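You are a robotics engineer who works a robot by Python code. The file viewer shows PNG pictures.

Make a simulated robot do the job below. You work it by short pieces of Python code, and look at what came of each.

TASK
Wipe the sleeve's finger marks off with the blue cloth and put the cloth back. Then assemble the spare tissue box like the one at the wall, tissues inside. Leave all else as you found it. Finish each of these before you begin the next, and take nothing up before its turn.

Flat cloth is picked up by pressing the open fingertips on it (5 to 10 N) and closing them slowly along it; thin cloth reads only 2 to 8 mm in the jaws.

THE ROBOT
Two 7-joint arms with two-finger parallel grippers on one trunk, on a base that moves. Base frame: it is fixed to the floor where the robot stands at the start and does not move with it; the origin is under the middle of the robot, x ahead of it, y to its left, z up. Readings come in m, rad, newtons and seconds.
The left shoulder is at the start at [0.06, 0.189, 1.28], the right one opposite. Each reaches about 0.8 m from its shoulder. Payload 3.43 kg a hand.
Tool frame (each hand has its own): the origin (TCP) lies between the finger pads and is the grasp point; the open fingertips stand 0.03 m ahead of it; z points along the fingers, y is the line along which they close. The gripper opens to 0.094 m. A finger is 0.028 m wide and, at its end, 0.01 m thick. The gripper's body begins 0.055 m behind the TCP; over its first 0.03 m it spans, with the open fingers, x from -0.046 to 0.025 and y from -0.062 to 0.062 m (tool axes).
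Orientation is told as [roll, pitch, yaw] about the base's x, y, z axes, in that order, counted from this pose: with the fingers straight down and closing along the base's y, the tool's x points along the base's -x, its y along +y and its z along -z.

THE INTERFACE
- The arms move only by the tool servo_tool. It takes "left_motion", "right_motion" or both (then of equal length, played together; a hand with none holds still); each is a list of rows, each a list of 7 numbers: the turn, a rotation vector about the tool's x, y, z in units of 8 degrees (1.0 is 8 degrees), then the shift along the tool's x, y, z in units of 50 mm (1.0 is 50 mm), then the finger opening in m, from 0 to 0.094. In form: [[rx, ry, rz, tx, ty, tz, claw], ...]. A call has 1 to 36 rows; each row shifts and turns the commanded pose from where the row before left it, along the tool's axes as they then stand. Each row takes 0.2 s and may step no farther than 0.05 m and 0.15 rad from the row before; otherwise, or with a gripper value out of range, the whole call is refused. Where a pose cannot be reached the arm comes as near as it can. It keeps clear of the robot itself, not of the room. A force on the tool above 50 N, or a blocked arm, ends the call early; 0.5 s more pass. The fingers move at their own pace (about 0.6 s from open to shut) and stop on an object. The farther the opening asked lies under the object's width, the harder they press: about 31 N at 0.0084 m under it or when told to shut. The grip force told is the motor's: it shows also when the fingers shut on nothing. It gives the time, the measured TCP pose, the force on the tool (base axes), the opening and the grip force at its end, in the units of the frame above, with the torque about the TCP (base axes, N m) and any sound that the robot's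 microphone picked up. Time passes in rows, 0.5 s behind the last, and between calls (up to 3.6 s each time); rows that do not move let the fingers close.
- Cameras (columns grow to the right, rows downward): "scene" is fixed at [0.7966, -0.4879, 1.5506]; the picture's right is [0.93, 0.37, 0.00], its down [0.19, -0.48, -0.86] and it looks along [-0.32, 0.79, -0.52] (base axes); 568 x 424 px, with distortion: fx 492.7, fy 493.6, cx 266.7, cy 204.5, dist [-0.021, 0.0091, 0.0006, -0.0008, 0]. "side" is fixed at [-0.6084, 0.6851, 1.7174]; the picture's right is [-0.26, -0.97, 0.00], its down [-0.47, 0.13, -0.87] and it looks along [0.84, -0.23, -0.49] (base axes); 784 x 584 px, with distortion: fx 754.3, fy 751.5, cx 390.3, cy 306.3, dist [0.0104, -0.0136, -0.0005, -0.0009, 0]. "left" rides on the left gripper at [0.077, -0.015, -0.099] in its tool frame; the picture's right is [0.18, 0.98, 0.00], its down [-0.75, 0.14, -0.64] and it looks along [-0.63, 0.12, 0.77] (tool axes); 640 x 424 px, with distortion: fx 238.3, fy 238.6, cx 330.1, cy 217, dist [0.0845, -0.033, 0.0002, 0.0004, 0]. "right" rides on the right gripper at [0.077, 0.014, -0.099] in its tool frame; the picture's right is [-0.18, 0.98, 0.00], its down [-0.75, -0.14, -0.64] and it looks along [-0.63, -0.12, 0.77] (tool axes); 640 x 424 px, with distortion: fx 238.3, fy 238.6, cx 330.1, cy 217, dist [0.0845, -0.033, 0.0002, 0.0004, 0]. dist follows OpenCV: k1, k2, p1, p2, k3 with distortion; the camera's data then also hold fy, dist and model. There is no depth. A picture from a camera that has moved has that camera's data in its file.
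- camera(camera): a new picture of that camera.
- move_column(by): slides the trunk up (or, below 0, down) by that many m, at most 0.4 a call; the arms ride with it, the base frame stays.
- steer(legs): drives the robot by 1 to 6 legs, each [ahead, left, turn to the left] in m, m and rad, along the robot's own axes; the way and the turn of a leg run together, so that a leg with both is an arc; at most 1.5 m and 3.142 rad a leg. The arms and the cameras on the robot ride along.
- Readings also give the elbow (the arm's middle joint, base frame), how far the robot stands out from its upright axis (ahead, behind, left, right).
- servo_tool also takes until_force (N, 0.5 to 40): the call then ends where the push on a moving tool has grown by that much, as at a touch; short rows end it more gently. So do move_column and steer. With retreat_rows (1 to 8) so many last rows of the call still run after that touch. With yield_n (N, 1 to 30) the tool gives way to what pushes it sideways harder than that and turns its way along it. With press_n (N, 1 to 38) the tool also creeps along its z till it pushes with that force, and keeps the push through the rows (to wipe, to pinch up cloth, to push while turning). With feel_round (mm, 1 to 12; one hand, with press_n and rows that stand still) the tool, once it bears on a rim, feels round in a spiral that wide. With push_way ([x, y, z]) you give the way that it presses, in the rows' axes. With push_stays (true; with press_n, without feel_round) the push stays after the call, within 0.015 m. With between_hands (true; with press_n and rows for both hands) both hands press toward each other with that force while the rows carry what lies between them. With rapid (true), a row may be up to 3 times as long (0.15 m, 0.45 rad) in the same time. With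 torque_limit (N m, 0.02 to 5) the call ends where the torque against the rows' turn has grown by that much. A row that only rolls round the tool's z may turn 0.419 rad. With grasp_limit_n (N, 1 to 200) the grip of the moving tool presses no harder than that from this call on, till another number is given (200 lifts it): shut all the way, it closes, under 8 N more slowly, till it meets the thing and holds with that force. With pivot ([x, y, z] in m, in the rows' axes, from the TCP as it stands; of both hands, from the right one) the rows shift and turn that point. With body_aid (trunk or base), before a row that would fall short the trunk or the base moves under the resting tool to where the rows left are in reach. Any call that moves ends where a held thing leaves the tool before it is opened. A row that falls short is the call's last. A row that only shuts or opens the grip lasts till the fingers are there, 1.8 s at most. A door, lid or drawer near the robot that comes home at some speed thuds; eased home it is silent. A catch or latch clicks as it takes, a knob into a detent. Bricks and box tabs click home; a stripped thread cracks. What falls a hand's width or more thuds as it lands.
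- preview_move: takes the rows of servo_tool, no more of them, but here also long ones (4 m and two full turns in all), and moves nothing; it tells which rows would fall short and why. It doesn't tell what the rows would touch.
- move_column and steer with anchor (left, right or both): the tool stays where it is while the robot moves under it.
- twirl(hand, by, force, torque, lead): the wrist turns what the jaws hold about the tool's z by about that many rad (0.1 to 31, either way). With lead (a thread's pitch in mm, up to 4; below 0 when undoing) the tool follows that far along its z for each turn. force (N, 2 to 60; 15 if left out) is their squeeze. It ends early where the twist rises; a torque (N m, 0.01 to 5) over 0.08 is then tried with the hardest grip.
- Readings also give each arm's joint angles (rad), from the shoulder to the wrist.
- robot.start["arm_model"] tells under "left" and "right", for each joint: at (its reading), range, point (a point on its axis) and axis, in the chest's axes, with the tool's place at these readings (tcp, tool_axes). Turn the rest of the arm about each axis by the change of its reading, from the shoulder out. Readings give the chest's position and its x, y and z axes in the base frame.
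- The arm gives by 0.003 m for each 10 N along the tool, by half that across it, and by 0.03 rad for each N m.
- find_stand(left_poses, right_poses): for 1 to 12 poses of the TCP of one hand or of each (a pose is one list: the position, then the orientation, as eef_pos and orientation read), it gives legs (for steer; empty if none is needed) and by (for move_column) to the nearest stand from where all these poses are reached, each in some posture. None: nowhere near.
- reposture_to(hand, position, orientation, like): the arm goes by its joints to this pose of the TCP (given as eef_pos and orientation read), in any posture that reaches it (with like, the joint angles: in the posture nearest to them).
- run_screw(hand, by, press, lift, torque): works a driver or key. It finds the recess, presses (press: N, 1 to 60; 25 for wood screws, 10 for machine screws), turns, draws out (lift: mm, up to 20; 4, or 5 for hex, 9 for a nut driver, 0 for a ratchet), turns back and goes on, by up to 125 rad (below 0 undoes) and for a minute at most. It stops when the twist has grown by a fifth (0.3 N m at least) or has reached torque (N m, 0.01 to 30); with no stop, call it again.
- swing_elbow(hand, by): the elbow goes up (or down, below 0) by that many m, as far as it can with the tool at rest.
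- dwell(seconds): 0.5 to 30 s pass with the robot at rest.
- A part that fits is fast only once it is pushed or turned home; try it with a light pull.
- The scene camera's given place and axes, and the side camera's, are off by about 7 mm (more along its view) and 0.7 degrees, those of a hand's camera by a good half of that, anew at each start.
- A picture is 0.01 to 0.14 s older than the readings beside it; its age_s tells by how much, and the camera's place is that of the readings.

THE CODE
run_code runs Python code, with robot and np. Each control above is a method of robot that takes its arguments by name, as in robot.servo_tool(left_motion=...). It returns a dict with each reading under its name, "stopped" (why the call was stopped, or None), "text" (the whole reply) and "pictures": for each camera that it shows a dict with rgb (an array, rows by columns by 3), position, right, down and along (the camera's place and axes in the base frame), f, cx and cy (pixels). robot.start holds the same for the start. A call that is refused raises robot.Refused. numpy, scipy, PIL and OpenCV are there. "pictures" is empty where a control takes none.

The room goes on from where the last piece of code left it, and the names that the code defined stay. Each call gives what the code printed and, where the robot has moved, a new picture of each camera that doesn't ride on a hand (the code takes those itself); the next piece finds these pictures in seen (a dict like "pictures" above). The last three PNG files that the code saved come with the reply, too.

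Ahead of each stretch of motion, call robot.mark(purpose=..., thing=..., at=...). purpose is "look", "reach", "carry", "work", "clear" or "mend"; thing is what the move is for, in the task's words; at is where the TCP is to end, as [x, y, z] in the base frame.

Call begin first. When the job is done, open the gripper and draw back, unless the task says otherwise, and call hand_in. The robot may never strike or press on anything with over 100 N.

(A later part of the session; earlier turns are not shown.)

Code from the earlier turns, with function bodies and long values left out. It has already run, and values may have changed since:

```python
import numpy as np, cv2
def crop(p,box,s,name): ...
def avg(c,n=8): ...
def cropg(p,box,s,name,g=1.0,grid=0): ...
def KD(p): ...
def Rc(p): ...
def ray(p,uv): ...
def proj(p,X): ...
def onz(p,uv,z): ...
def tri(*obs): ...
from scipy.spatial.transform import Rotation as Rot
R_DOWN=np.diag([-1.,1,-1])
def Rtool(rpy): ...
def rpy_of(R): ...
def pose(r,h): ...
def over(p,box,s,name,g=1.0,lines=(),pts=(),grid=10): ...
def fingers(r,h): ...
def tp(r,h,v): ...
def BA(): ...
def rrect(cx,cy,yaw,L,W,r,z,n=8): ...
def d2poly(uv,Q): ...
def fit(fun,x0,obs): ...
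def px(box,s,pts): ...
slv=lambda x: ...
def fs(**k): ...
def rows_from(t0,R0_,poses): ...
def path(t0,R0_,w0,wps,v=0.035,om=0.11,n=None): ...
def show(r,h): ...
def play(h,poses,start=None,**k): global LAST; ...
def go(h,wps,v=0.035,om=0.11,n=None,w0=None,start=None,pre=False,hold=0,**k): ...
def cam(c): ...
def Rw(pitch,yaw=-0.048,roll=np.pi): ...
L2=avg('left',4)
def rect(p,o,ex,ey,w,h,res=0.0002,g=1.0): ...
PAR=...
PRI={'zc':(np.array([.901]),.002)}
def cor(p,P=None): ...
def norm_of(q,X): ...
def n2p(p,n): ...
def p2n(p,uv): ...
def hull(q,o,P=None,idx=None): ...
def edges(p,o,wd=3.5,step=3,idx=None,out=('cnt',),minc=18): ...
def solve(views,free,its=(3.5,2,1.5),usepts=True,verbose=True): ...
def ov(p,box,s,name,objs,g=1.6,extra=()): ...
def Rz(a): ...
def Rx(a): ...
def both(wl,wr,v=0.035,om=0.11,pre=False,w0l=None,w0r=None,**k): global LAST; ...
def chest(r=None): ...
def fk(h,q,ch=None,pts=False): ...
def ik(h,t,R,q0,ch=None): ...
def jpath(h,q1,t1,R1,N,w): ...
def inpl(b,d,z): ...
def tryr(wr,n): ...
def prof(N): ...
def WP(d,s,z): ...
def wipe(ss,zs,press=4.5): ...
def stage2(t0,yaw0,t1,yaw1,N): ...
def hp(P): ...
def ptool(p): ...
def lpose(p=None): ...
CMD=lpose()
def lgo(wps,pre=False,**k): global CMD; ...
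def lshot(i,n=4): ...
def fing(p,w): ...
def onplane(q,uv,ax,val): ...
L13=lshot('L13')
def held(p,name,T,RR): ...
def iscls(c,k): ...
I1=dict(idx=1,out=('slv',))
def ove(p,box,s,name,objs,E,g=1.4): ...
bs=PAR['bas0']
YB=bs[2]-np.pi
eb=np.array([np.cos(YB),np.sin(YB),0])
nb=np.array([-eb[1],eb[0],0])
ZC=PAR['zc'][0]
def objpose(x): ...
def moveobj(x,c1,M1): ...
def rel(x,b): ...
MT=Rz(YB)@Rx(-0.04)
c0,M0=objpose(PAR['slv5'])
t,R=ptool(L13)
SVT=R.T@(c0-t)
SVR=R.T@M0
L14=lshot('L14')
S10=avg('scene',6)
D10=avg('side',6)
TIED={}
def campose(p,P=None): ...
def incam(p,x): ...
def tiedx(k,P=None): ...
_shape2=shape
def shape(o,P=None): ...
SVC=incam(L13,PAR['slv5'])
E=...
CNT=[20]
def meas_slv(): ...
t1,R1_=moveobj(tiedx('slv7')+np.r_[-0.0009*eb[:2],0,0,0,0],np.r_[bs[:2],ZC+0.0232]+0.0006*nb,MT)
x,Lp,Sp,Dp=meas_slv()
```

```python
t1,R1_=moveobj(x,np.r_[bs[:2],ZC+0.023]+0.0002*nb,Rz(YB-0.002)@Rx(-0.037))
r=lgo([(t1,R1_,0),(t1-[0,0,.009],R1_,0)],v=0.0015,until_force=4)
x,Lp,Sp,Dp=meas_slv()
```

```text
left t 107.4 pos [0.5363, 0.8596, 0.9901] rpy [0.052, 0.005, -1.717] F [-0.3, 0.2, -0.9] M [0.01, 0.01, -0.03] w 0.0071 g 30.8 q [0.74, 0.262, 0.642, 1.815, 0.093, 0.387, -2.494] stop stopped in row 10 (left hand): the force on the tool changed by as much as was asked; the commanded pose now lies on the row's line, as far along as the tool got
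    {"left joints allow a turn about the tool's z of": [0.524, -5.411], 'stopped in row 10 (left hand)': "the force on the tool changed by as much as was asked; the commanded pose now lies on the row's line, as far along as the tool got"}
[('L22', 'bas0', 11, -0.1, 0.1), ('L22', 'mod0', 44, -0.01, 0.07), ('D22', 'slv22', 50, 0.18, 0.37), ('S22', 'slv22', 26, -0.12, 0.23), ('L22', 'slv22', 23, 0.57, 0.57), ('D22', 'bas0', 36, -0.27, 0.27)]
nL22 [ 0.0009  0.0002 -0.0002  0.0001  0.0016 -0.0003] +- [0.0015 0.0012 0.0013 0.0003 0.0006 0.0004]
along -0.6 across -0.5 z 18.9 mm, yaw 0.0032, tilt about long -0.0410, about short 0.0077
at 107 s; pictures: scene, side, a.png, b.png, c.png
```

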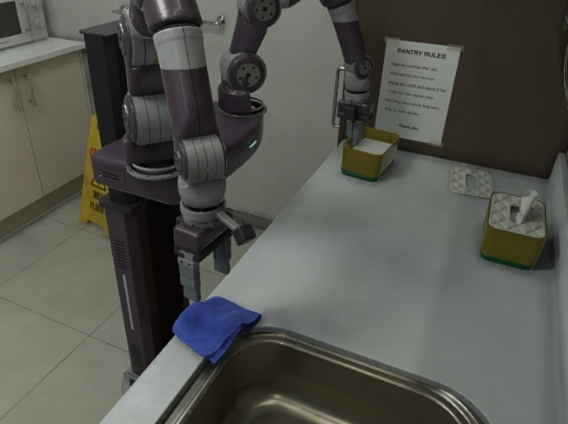

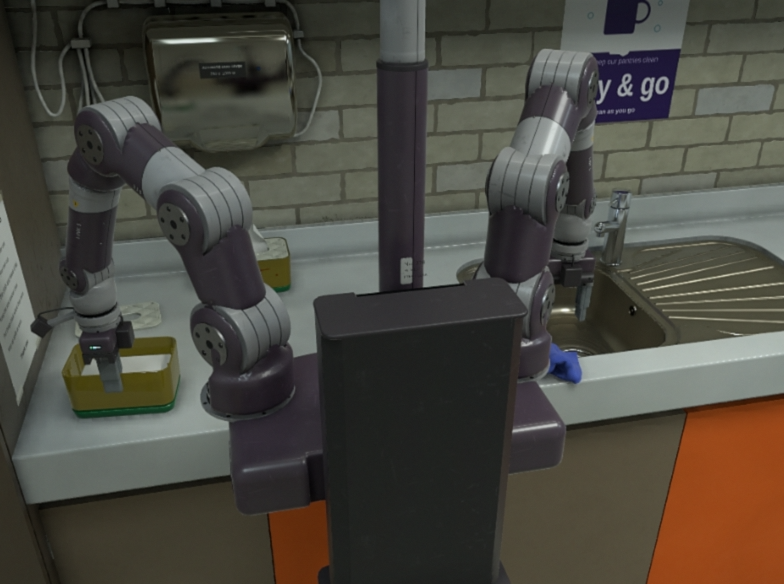

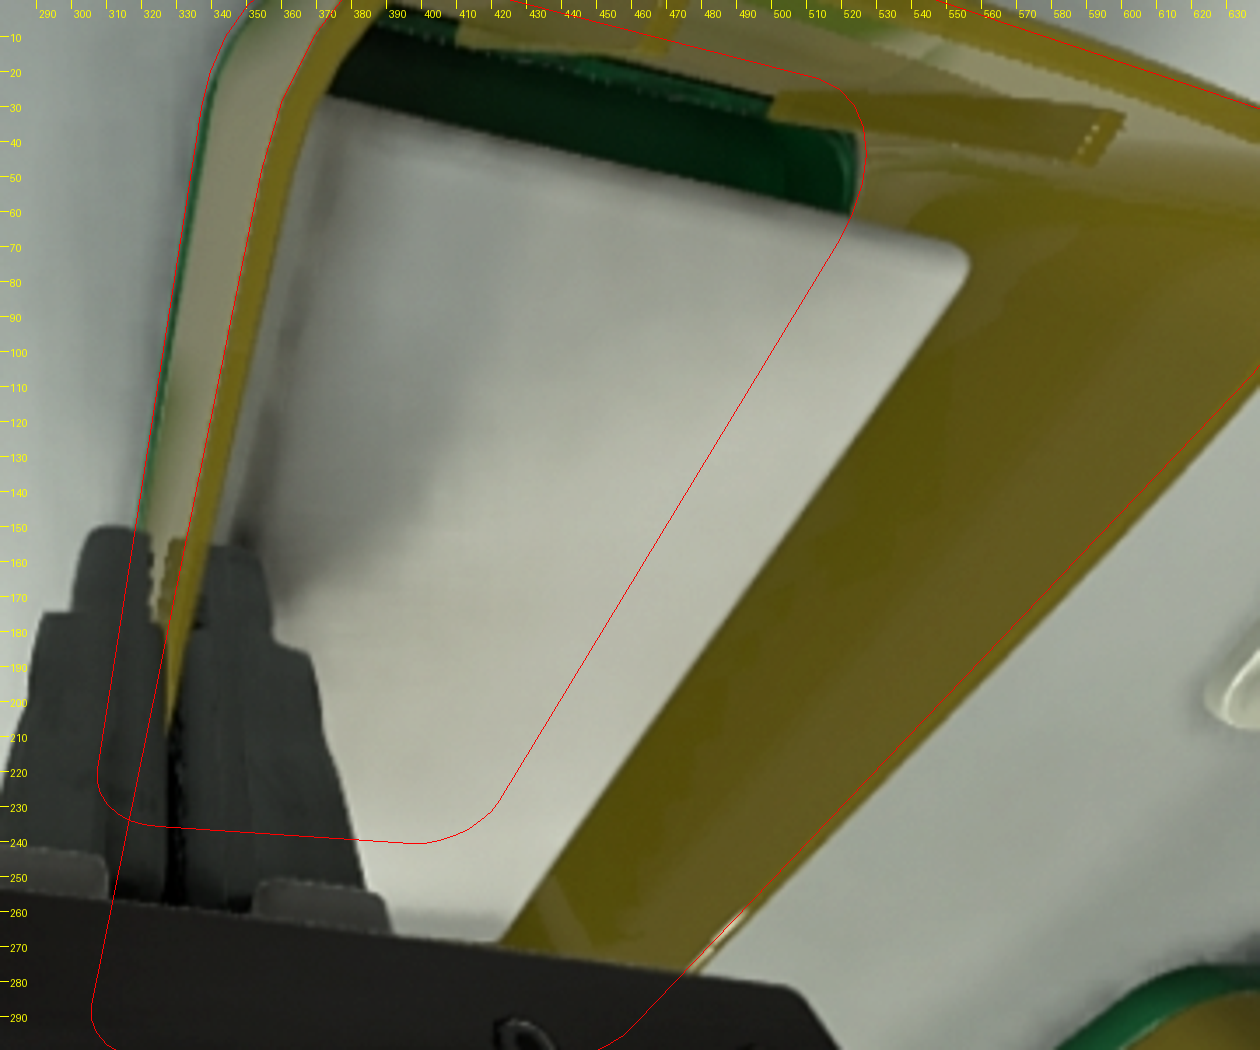

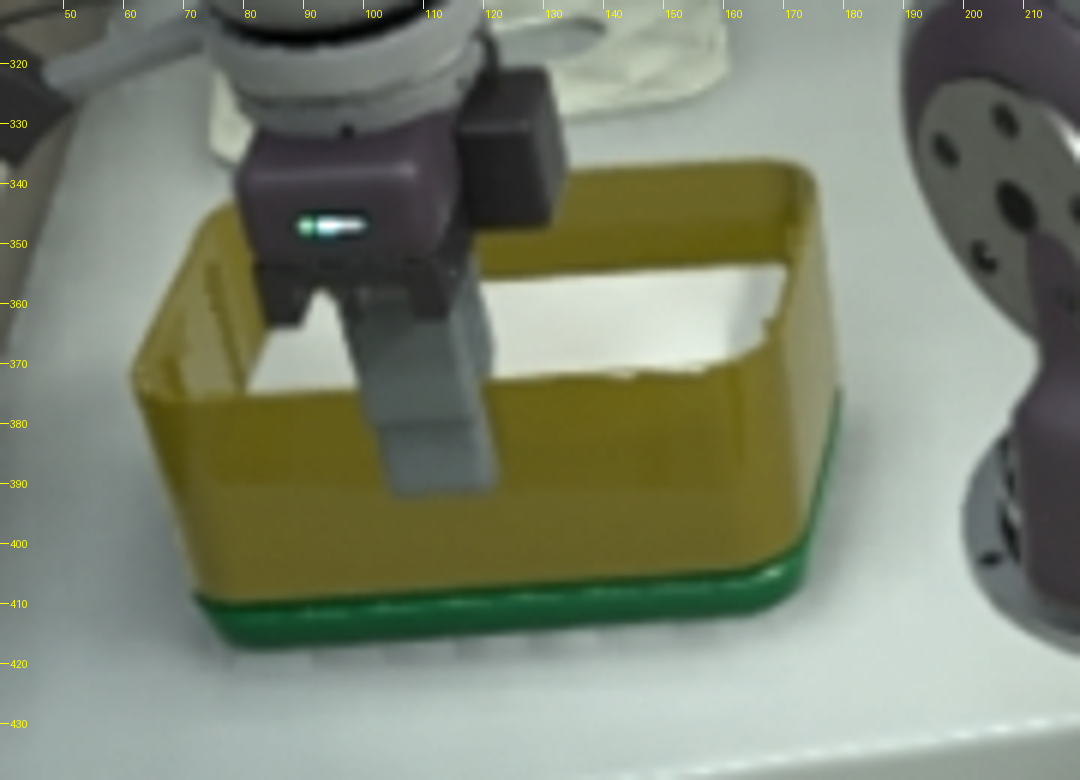

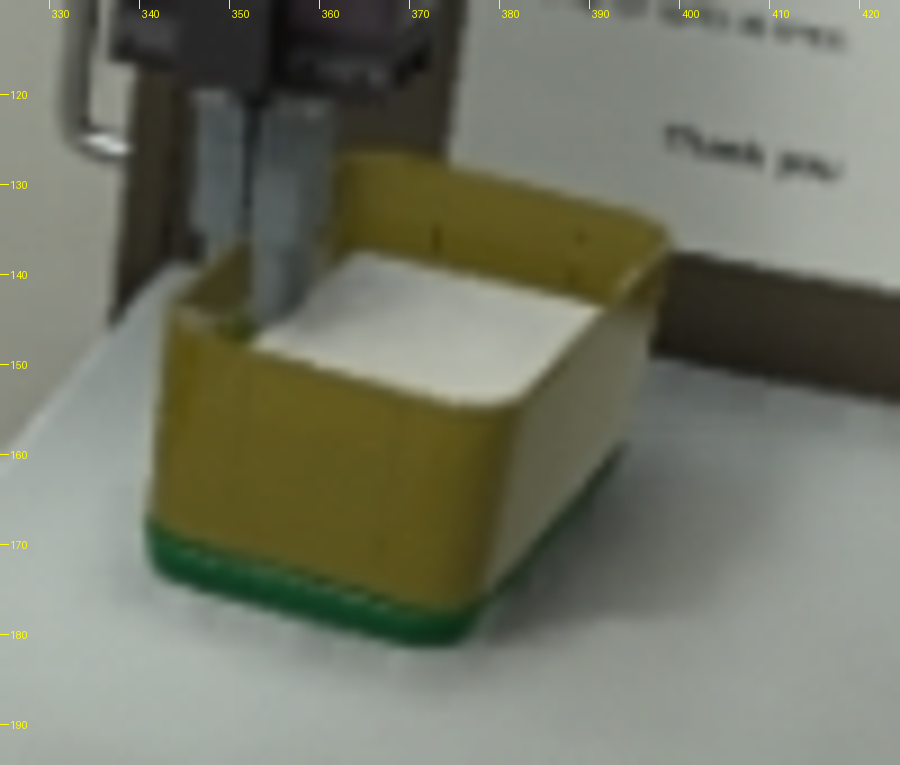

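```python
def freefit(x0,Lp,Sp,Dp,extra=(),k='slv8'):
    PAR[k]=x0.copy(); PRI[k]=(x0.copy(),np.array([.002,.002,.01,.002,.03,.03]))
    PRI['bas1']=(PAR['bas1'].copy(),np.array([.001,.001,.008]))
    V=[(Dp,k,dict(out=('cnt','lid','bas'))),(Sp,k,dict(out=('cnt','brown','bas'))),(Dp,'bas1'),(Sp,'bas1')]; F=[k,'bas1']
    if Lp is not None: V+=[(Lp,'bas1'),(Lp,'mod0'),(Lp,k,dict(out=('cnt','bas')))]; F+=['n'+Lp['id']]
    E=solve(V+list(extra),F,usepts=False,its=(5,3,1.5)); rel(PAR[k],PAR['bas1']); return E
x0=x.copy(); x0[3]+=.001; x0[4:6]*=.5; x0[:2]+=.0012*nb[:2]
E=freefit(x0,Lp,Sp,Dp)
ove(Lp,(300,0,400,160),7,'a.png',[],E,g=1.8);ove(Lp,(360,0,560,90),7,'b.png',['sin8','bas1'],E,g=2.5); ove(Dp,(40,310,220,440),6,'c.png',['slv8'],E)
```

```text
[('D22', 'slv8', 86, 0.02, 0.12), ('S22', 'slv8', 36, 0.03, 0.12), ('D22', 'bas1', 36, -0.06, 0.08), ('S22', 'bas1', 14, -0.09, 0.09), ('L22', 'mod0', 44, 0.03, 0.06), ('L22', 'slv8', 95, 0.0, 0.05)]
slv8 [ 0.5914  0.8481 -1.7148  0.0187  0.008   0.0208] +- [0.0006 0.0003 0.0045 0.0004 0.0038 0.0071]
bas1 [0.5907 0.8477 1.4237] +- [0.0005 0.0008 0.0068]
nL22 [ 0.0011 -0.0006 -0.0014  0.      0.001   0.0001] +- [0.0015 0.0012 0.0013 0.0006 0.0005 0.0004]
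along -0.5 across 0.7 z 18.7 mm, yaw 0.0030, tilt about long -0.0217, about short 0.0049
at 107 s; pictures: a.png, b.png, c.png
```

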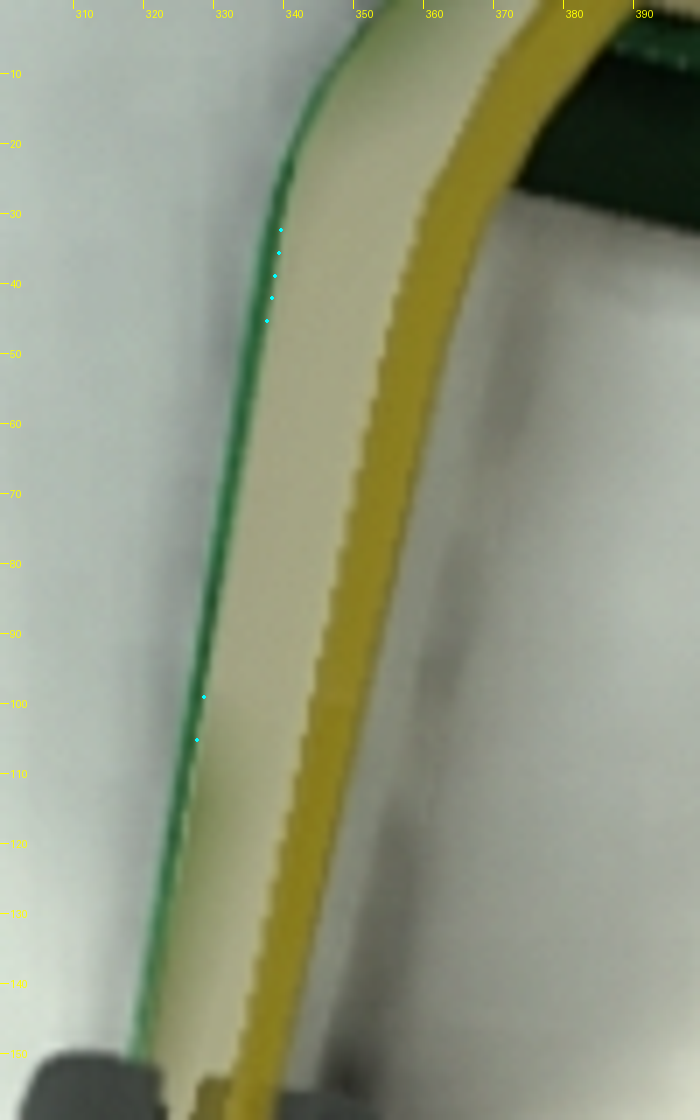

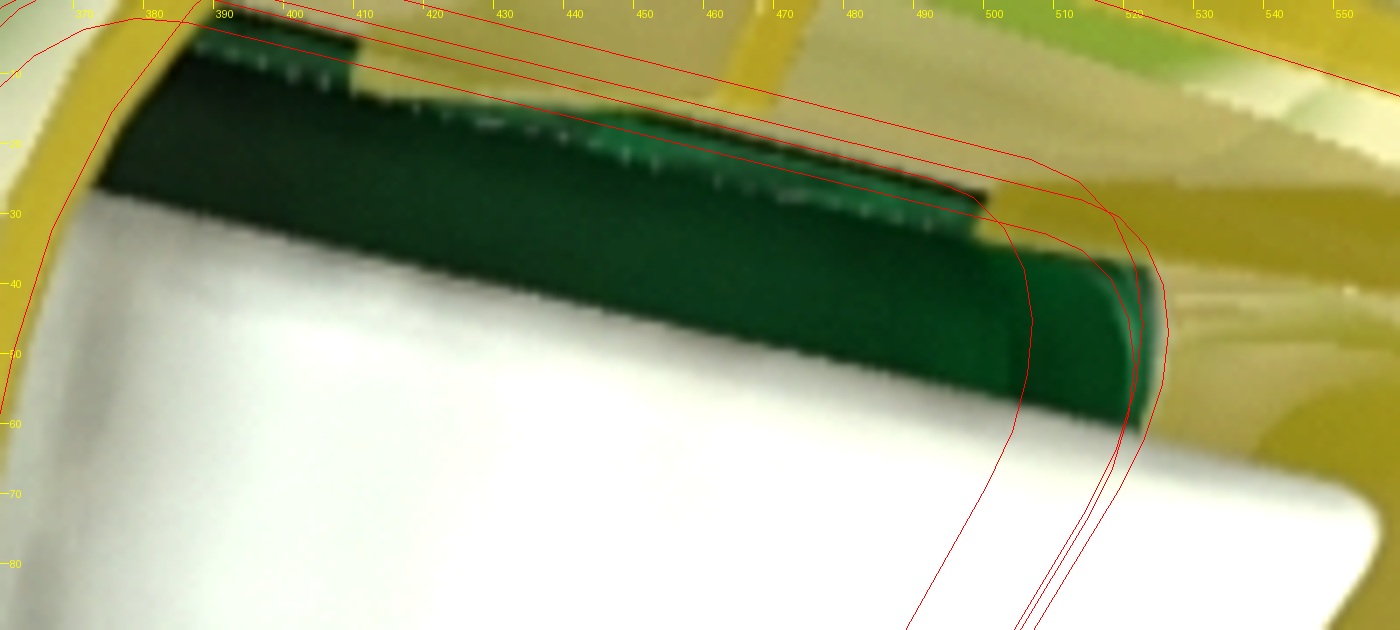

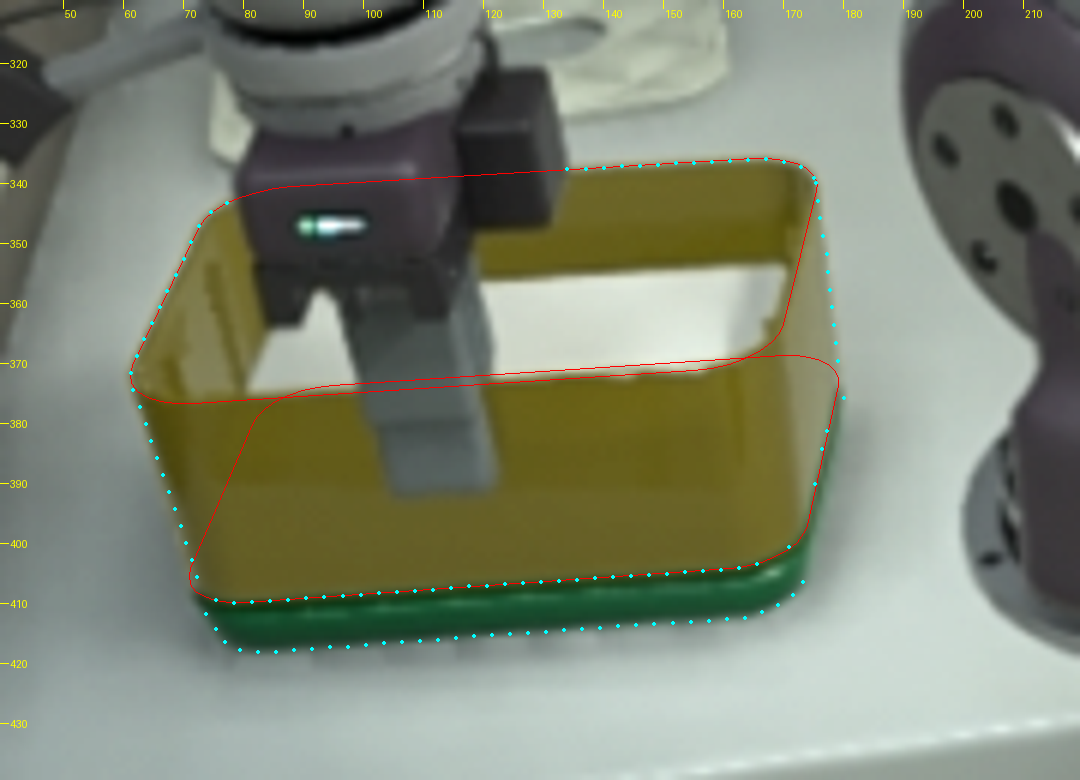

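```python
g=CMD[0]-0.0007*nb; Rg=CMD[1]
P=[(g,Rg,0),(g,Rg,0),(g+[0,0,.0003],Rg,.016),(g+[0,0,.0006],Rg,.016),(g+[0,0,.001],Rg,.016),(g+[0,0,.005],Rg,.016),(g+[0,0,.010],Rg,.016)]
r=play('left',P,CMD); CMD=(P[-1][0],Rg) if not r['stopped'] else (lpose()[0],Rg)
def shots():
    CNT[0]+=1; i=CNT[0]; Lp=lshot('L%d'%i); Sp=avg('scene',6); Sp['id']='S%d'%i; Dp=avg('side',6); Dp['id']='D%d'%i
    PAR['nL%d'%i]=np.zeros(6); PRI['nL%d'%i]=(np.zeros(6),np.array([.002]*3+[.001]*3)); return Lp,Sp,Dp
Lp,Sp,Dp=shots(); E=freefit(PAR['slv8'],Lp,Sp,Dp)
ove(Lp,(280,0,640,300),3.5,'a.png',['slv8'],[]); ove(Dp,(40,310,220,440),6,'b.png',[],[]); ove(Sp,(325,110,425,195),9,'c.png',[],[])
```

```text
left t 109.3 pos [0.5367, 0.8596, 0.9995] rpy [0.052, 0.005, -1.717] F [-1.2, 0.2, 0.1] M [0.0, 0.0, 0.01] w 0.0156 g 0.1 q [0.742, 0.239, 0.63, 1.826, 0.086, 0.41, -2.491] stop None
    {"left joints allow a turn about the tool's z of": [0.524, -5.411]}
[('D23', 'slv8', 88, -0.02, 0.14), ('S23', 'slv8', 33, 0.07, 0.16), ('D23', 'bas1', 36, -0.07, 0.09), ('S23', 'bas1', 14, 0.02, 0.1), ('L23', 'mod0', 39, 0.02, 0.05), ('L23', 'slv8', 114, 0.01, 0.05)]
slv8 [ 0.5918  0.848  -1.7158  0.0175  0.0004  0.0035] +- [0.0007 0.0003 0.0039 0.0005 0.0035 0.0075]
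bas1 [0.5914 0.8477 1.4227] +- [0.0005 0.0008 0.0068]
nL23 [ 0.0005 -0.0002 -0.0011 -0.0004  0.0004  0.0001] +- [0.0015 0.0012 0.0015 0.0007 0.0006 0.0006]
along -0.3 across 0.4 z 17.5 mm, yaw 0.0032, tilt about long -0.0036, about short -0.0002
at 109 s; pictures: scene, side, a.png, b.png, c.png
```

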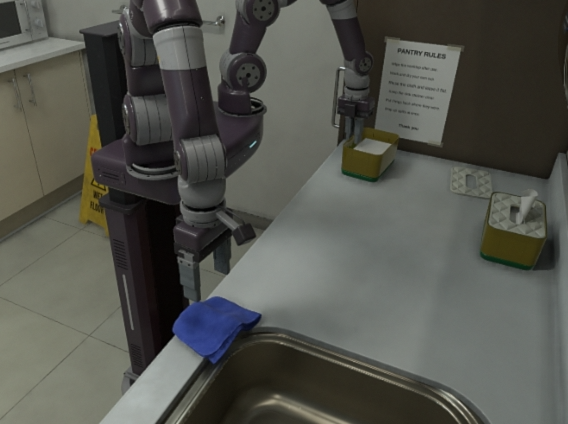

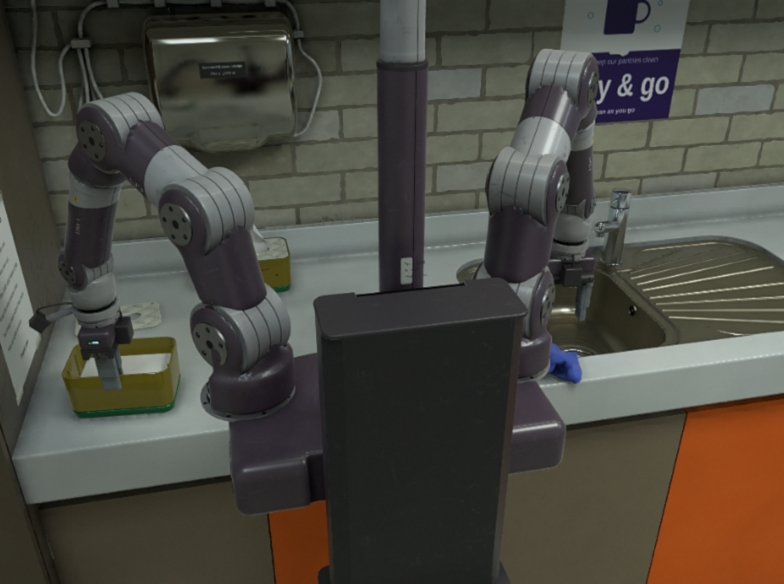

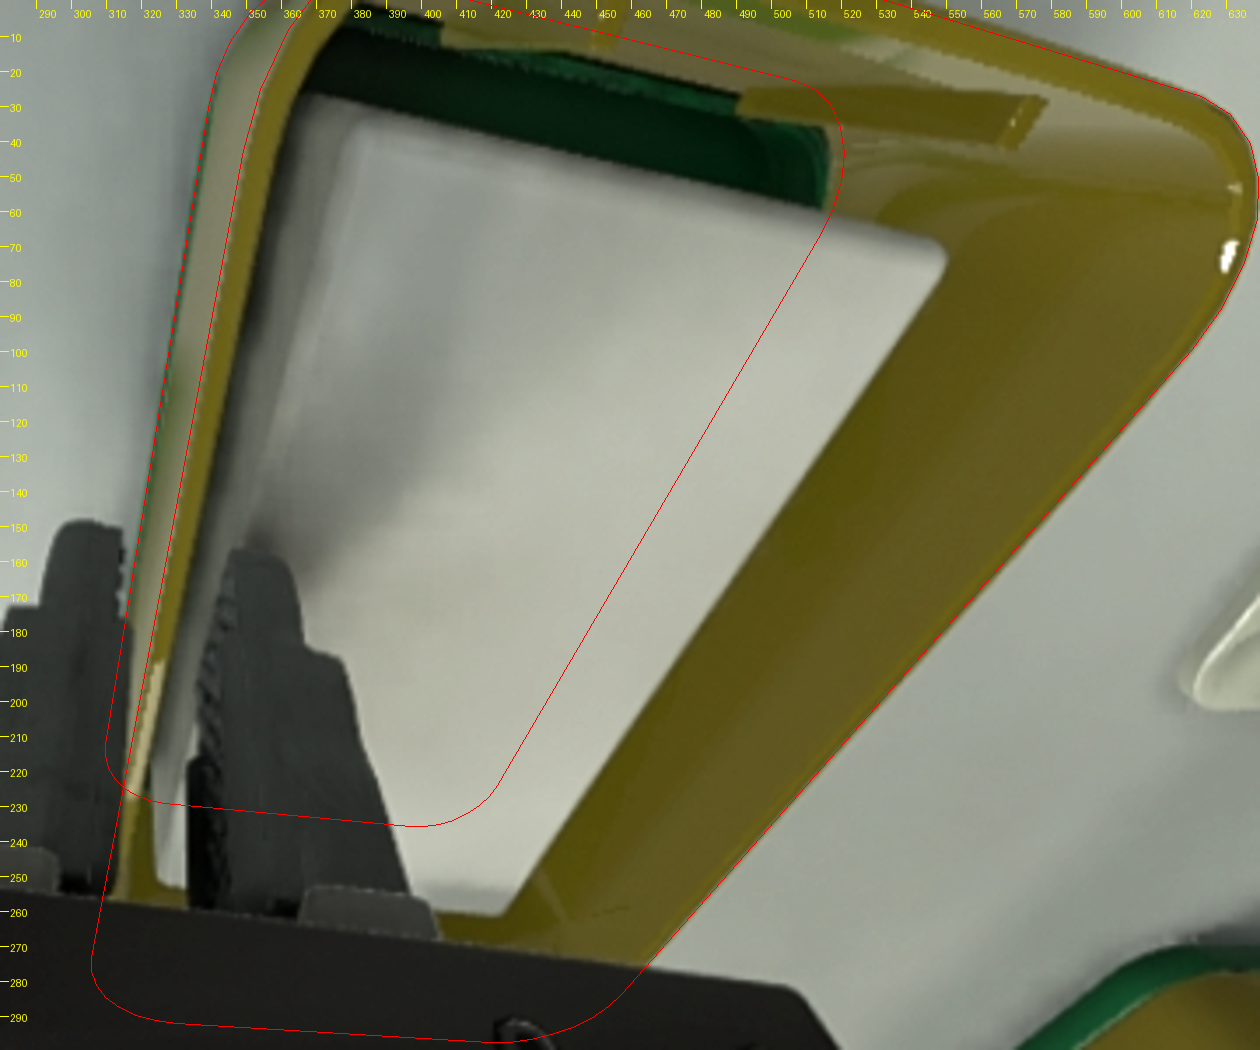

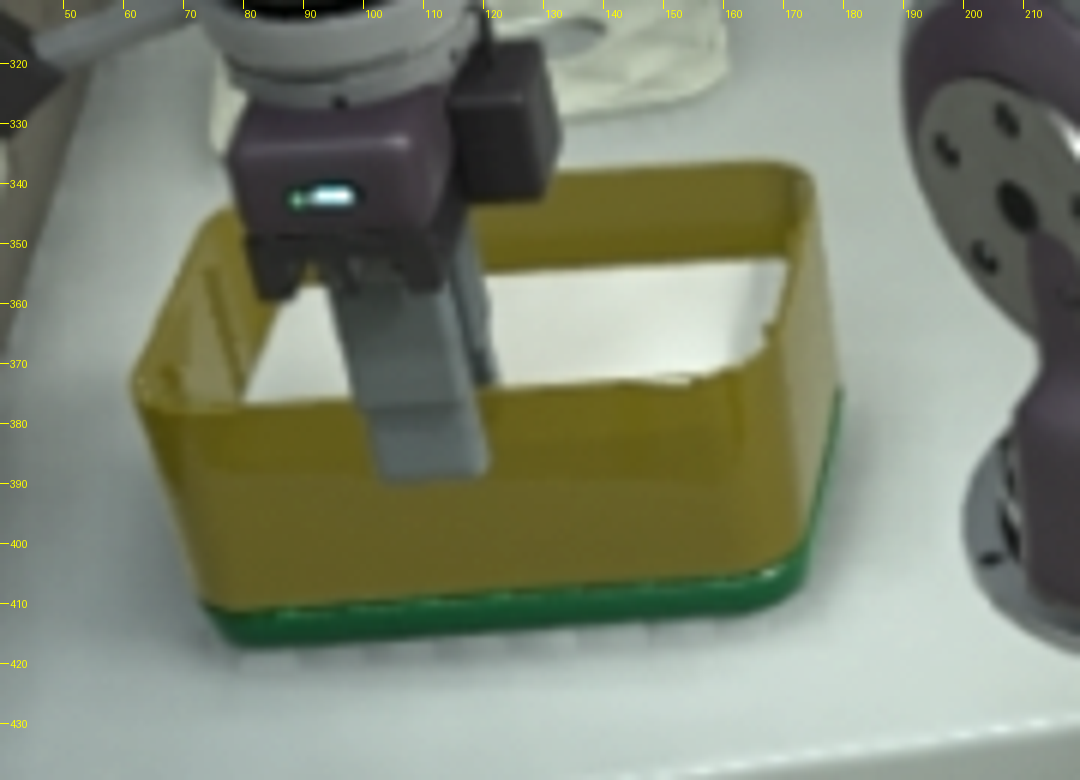

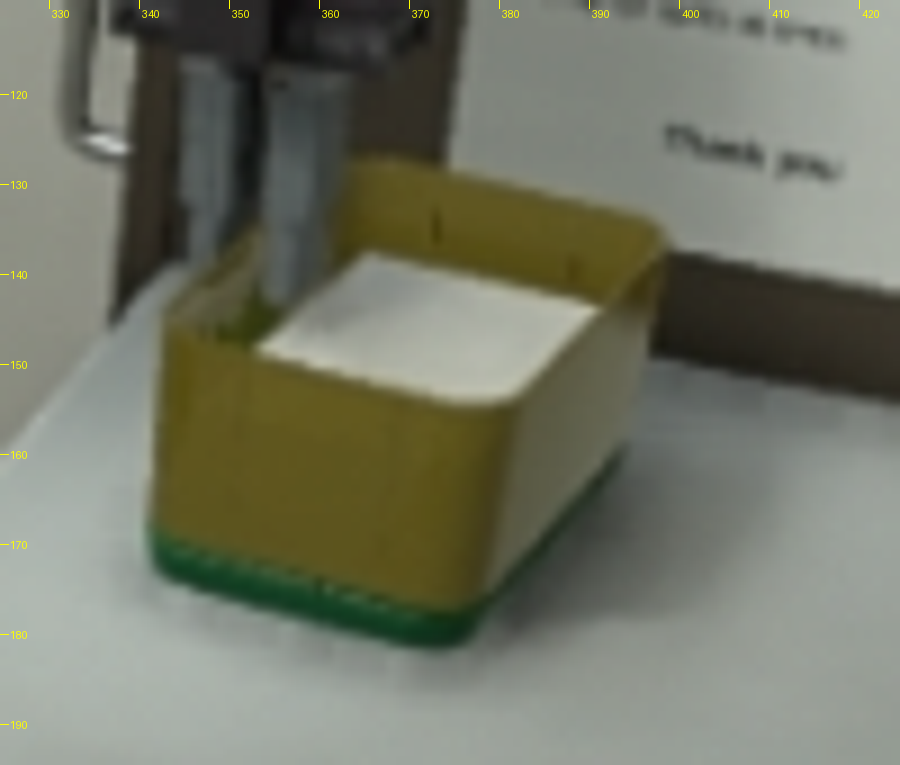

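```python
s8=PAR['slv8']; Rg=Rz(s8[2])@Rx(0.032)@R_DOWN
m=lpose()[0]; d=(np.r_[s8[:2],0]-0.0592*nb-m)@nb; print(d)
robot.mark(purpose='work',thing='press the sleeve home on the base',at=(m-[0,0,.004]).tolist())
g=CMD[0]+d*nb
r=play('left',[(g,Rg,.012),(g,Rg,0),(g,Rg,0),(g,Rg,0)],CMD); CMD=(g,Rg)
r=robot.servo_tool(left_motion=[[0,0,0,0,0,0,0]]*8,press_n=22); LAST=r; show(r,'left'); print(r['text'][-400:])
Lp,Sp,Dp=shots(); x0=PAR['slv8'].copy(); x0[3]-=.003; E=freefit(x0,Lp,Sp,Dp)
ove(Lp,(280,0,640,300),3.5,'a.png',['slv8'],[]); ove(Dp,(40,310,220,440),6,'b.png',[],[]); ove(Sp,(325,110,425,195),9,'c.png',[],[])
```

```text
-0.001690463219254274
left t 110.2 pos [0.5338, 0.8597, 1.0003] rpy [0.036, -0.002, -1.717] F [0.1, -0.2, -0.4] M [0.02, -0.03, 0.01] w 0.0022 g 30.9 q [0.742, 0.246, 0.623, 1.82, 0.068, 0.431, -2.475] stop None
    {'left_mean force': [0.63, -0.67, 0.28], 'right_mean force': [0.28, -0.07, 0.11], "left joints allow a turn about the tool's z of": [0.524, -5.411]}
left t 112.0 pos [0.5348, 0.8591, 0.9978] rpy [0.038, 0.0, -1.719] F [0.1, 2.5, 21.7] M [-0.21, 0.02, -0.04] w 0.0022 g 31.0 q [0.744, 0.253, 0.627, 1.815, 0.073, 0.424, -2.48] stop None
    {'left_mean force': [-0.15, 1.16, 18.86], 'right_mean force': [0.18, -0.08, 0.13], "left joints allow a turn about the tool's z of": [0.524, -5.411], 'heard': 'snap'}
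4, 0.016, 0.476, 2.527]
right_elbow: [0.3638, 0.1707, 1.4698]
left joints allow a turn about the tool's z of: [0.524, -5.411]
trunk travel left (down, up): [-0.776, 0.214]
robot x, y, heading: [0.2027, 0.4629, -0.046]
stands out: [0.394, 0.26, 0.517, 0.44]
chest position: [0.2022, 0.4627, 1.2037]
chest axes: [[0.9989, -0.0479, 0.0004], [0.0479, 0.9989, 0.0012], [-0.0005, -0.0012, 1.0]]
heard: snap
[('D24', 'slv8', 76, 0.06, 0.25), ('S24', 'slv8', 39, 0.19, 0.27), ('D24', 'bas1', 36, 0.1, 0.13), ('S24', 'bas1', 14, -0.05, 0.07), ('L24', 'mod0', 43, 0.02, 0.08), ('L24', 'slv8', 111, 0.01, 0.05)]
slv8 [ 0.5911  0.8481 -1.7174  0.0157  0.0002 -0.0062] +- [0.0006 0.0004 0.0042 0.0004 0.0039 0.0091]
bas1 [0.5906 0.848  1.4227] +- [0.0005 0.0008 0.0069]
nL24 [ 0.001  -0.001  -0.0016  0.0002  0.0009 -0.0006] +- [0.0015 0.0012 0.0014 0.0006 0.0005 0.0004]
along -0.2 across 0.5 z 15.7 mm, yaw 0.0015, tilt about long 0.0061, about short 0.0011
at 112 s; pictures: scene, side, a.png, b.png, c.png
```

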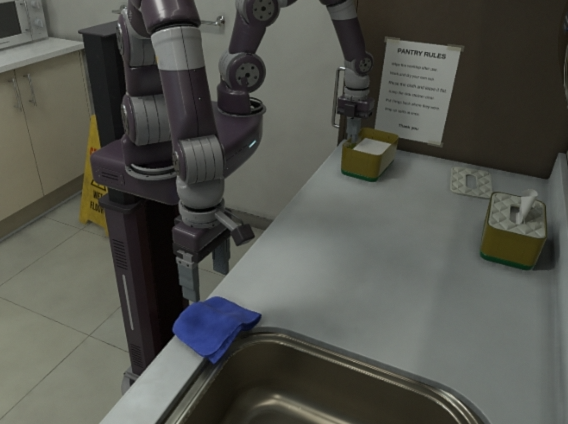

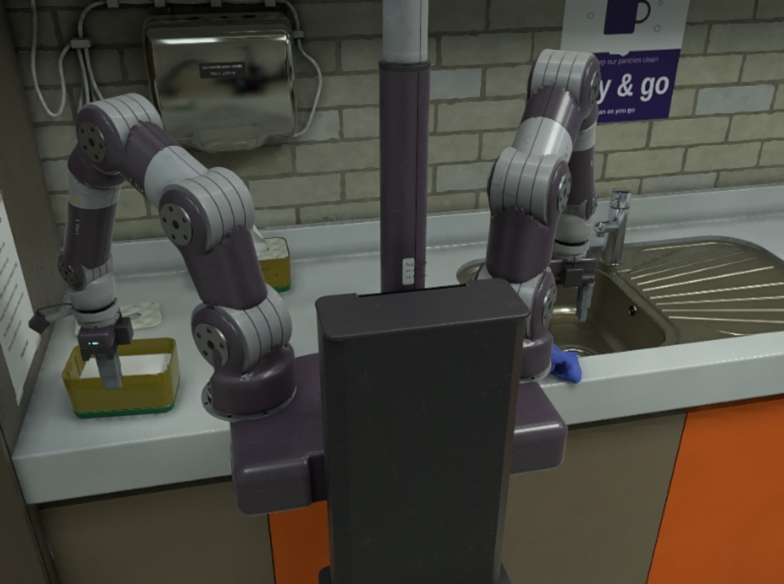

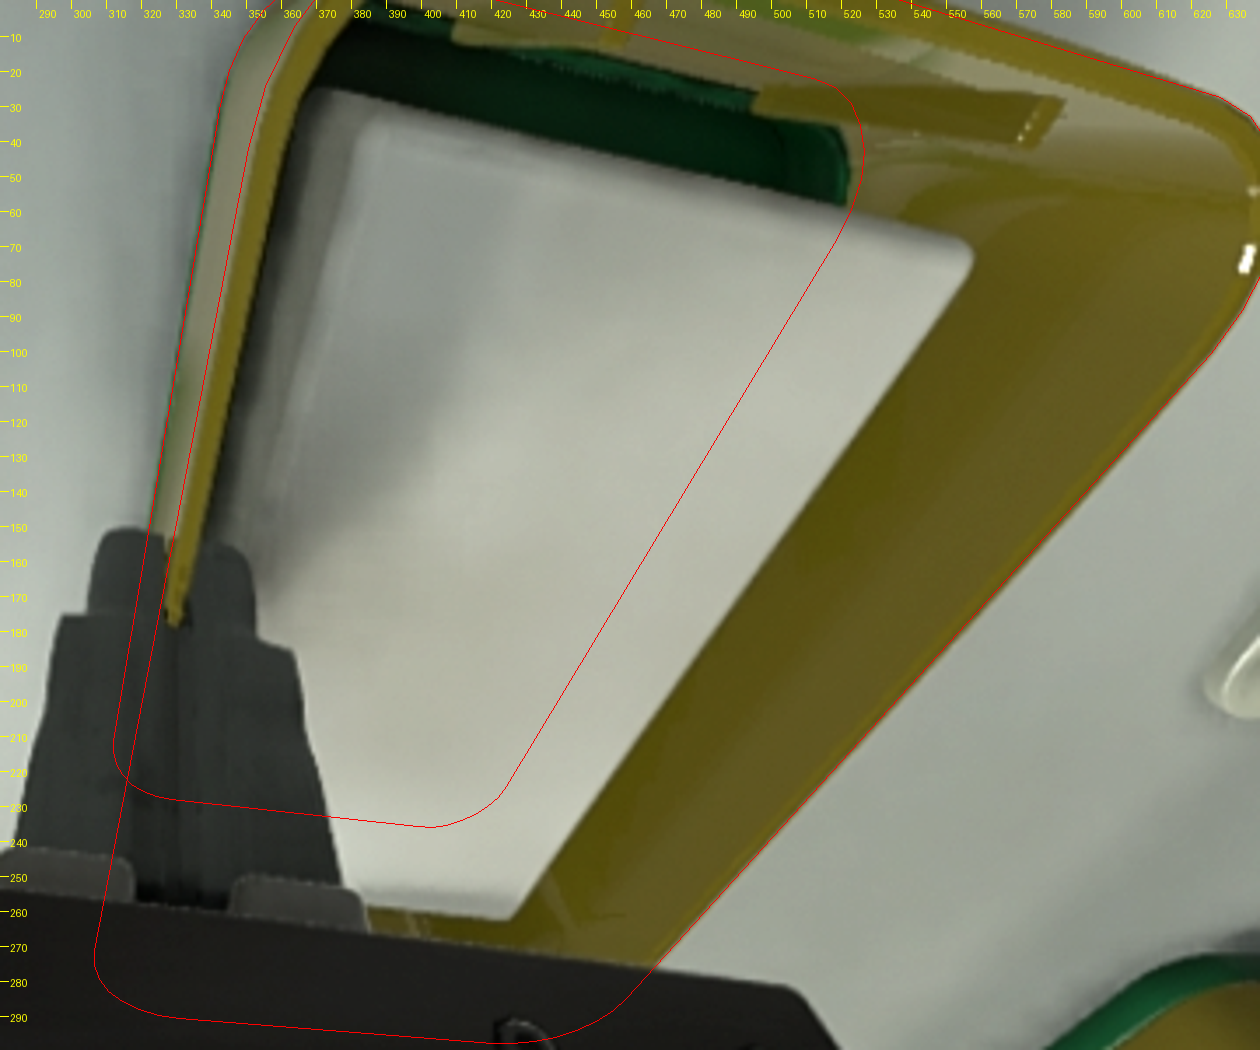

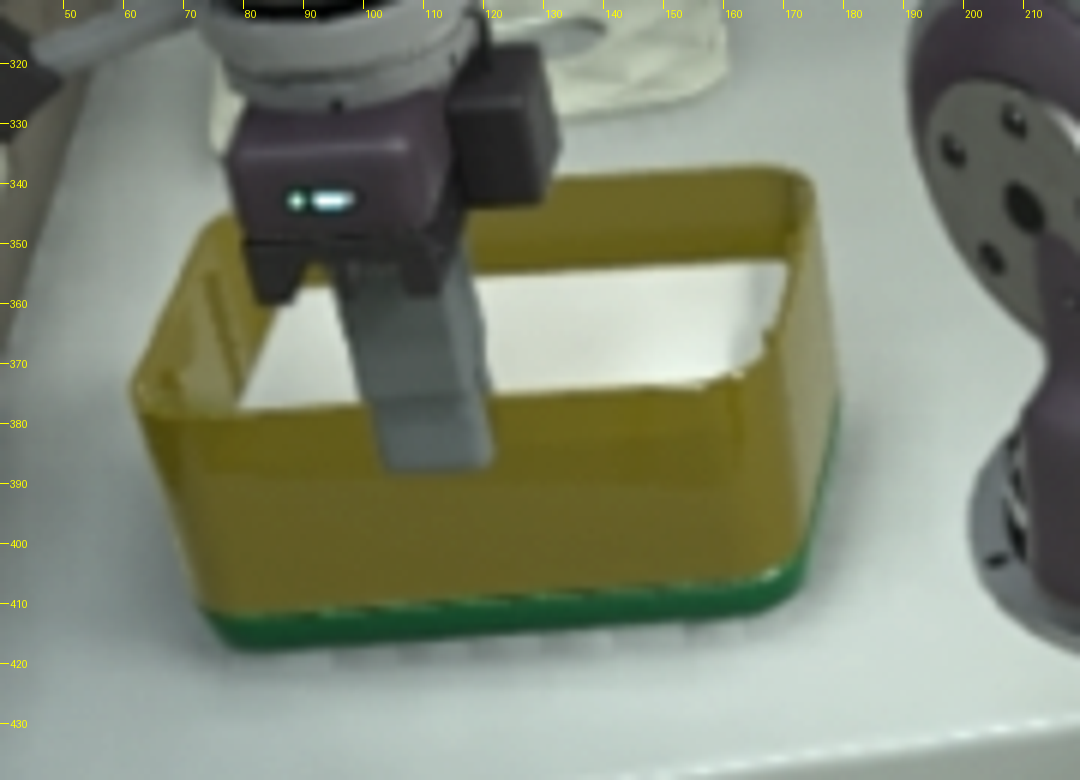

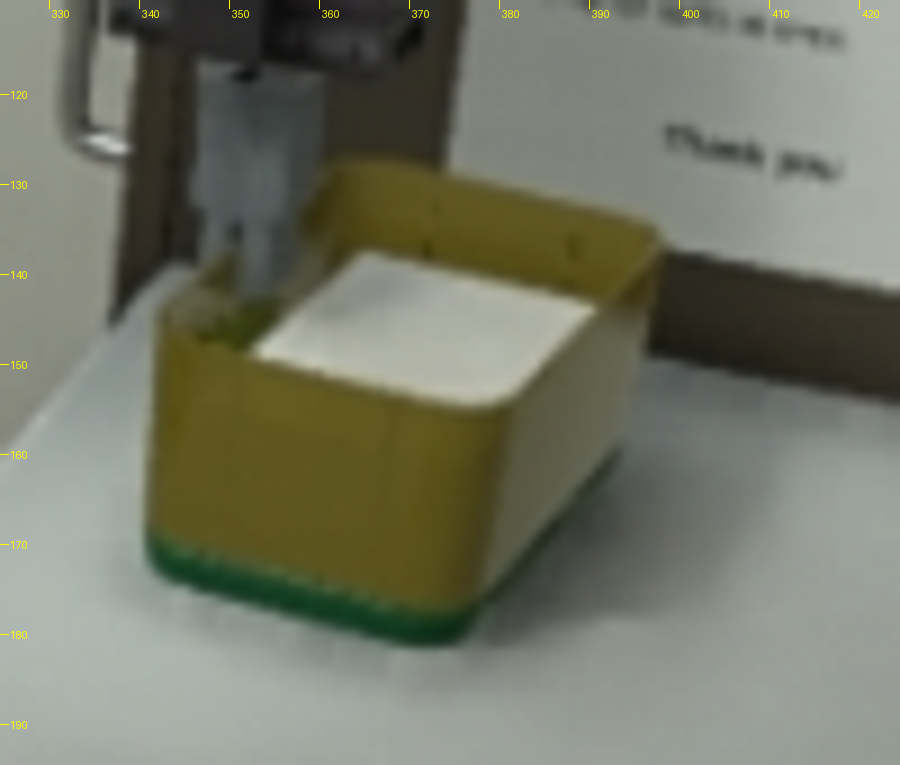

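```python
CMD=(lpose()[0],CMD[1]); gS=CMD[0].copy()
robot.mark(purpose='work',thing='check the sleeve with a light pull',at=(gS+[0,0,.009]).tolist())
r=lgo([(gS+[0,0,.009],CMD[1],0)],n=3,hold=2)
Lp,Sp,Dp=shots()
PAR['slv9']=PAR['slv8']+[0,0,0,.006,0,0]; PAR['bas9']=np.r_[PAR['bas1'],.006,0,0]; PRI['slv9']=(PAR['slv9'].copy(),np.array([.003,.003,.01,.006,.04,.04])); PRI['bas9']=(PAR['bas9'].copy(),np.array([.003,.003,.01,.008,.04,.04]))
E=solve([(Dp,'slv9',dict(out=('cnt','lid','bas'))),(Sp,'slv9',dict(out=('cnt','brown','bas'))),(Dp,'bas9'),(Sp,'bas9'),(Lp,'slv9')],['slv9','bas9'],usepts=False,its=(5,3,1.5))
ove(Lp,(280,0,640,300),3.5,'a.png',[],[]); ove(Dp,(40,310,220,440),6,'b.png',['bas1'],[]); ove(Sp,(325,110,425,195),9,'c.png',[],[])
```

```text
left t 113.1 pos [0.5337, 0.8615, 0.9988] rpy [0.035, -0.001, -1.72] F [0.3, 0.1, 0.5] M [0.09, -0.01, -0.01] w 0.0022 g 30.9 q [0.742, 0.25, 0.625, 1.819, 0.065, 0.426, -2.471] stop None
    {'left_mean force': [-0.56, 0.14, -0.04], 'right_mean force': [-0.21, -0.35, -0.45], "left joints allow a turn about the tool's z of": [0.524, -5.411]}
   meas-cmd [-0.1254  1.7782 -7.5254] [-0.0004 -0.003  -0.0034]
[('D25', 'slv9', 69, -0.06, 0.25), ('S25', 'slv9', 37, 0.1, 0.22), ('D25', 'bas9', 36, 0.01, 0.08), ('S25', 'bas9', 14, 0.06, 0.08), ('L25', 'slv9', 112, 0.02, 0.05)]
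slv9 [ 0.5914  0.8498 -1.7177  0.0161  0.0009 -0.006 ] +- [0.0004 0.0001 0.0039 0.0003 0.0037 0.0083]
bas9 [ 0.5909  0.8488  1.4217  0.0001 -0.0026 -0.0035] +- [0.0019 0.0016 0.0095 0.0011 0.011  0.0219]
at 113 s; pictures: scene, side, a.png, b.png, c.png
```

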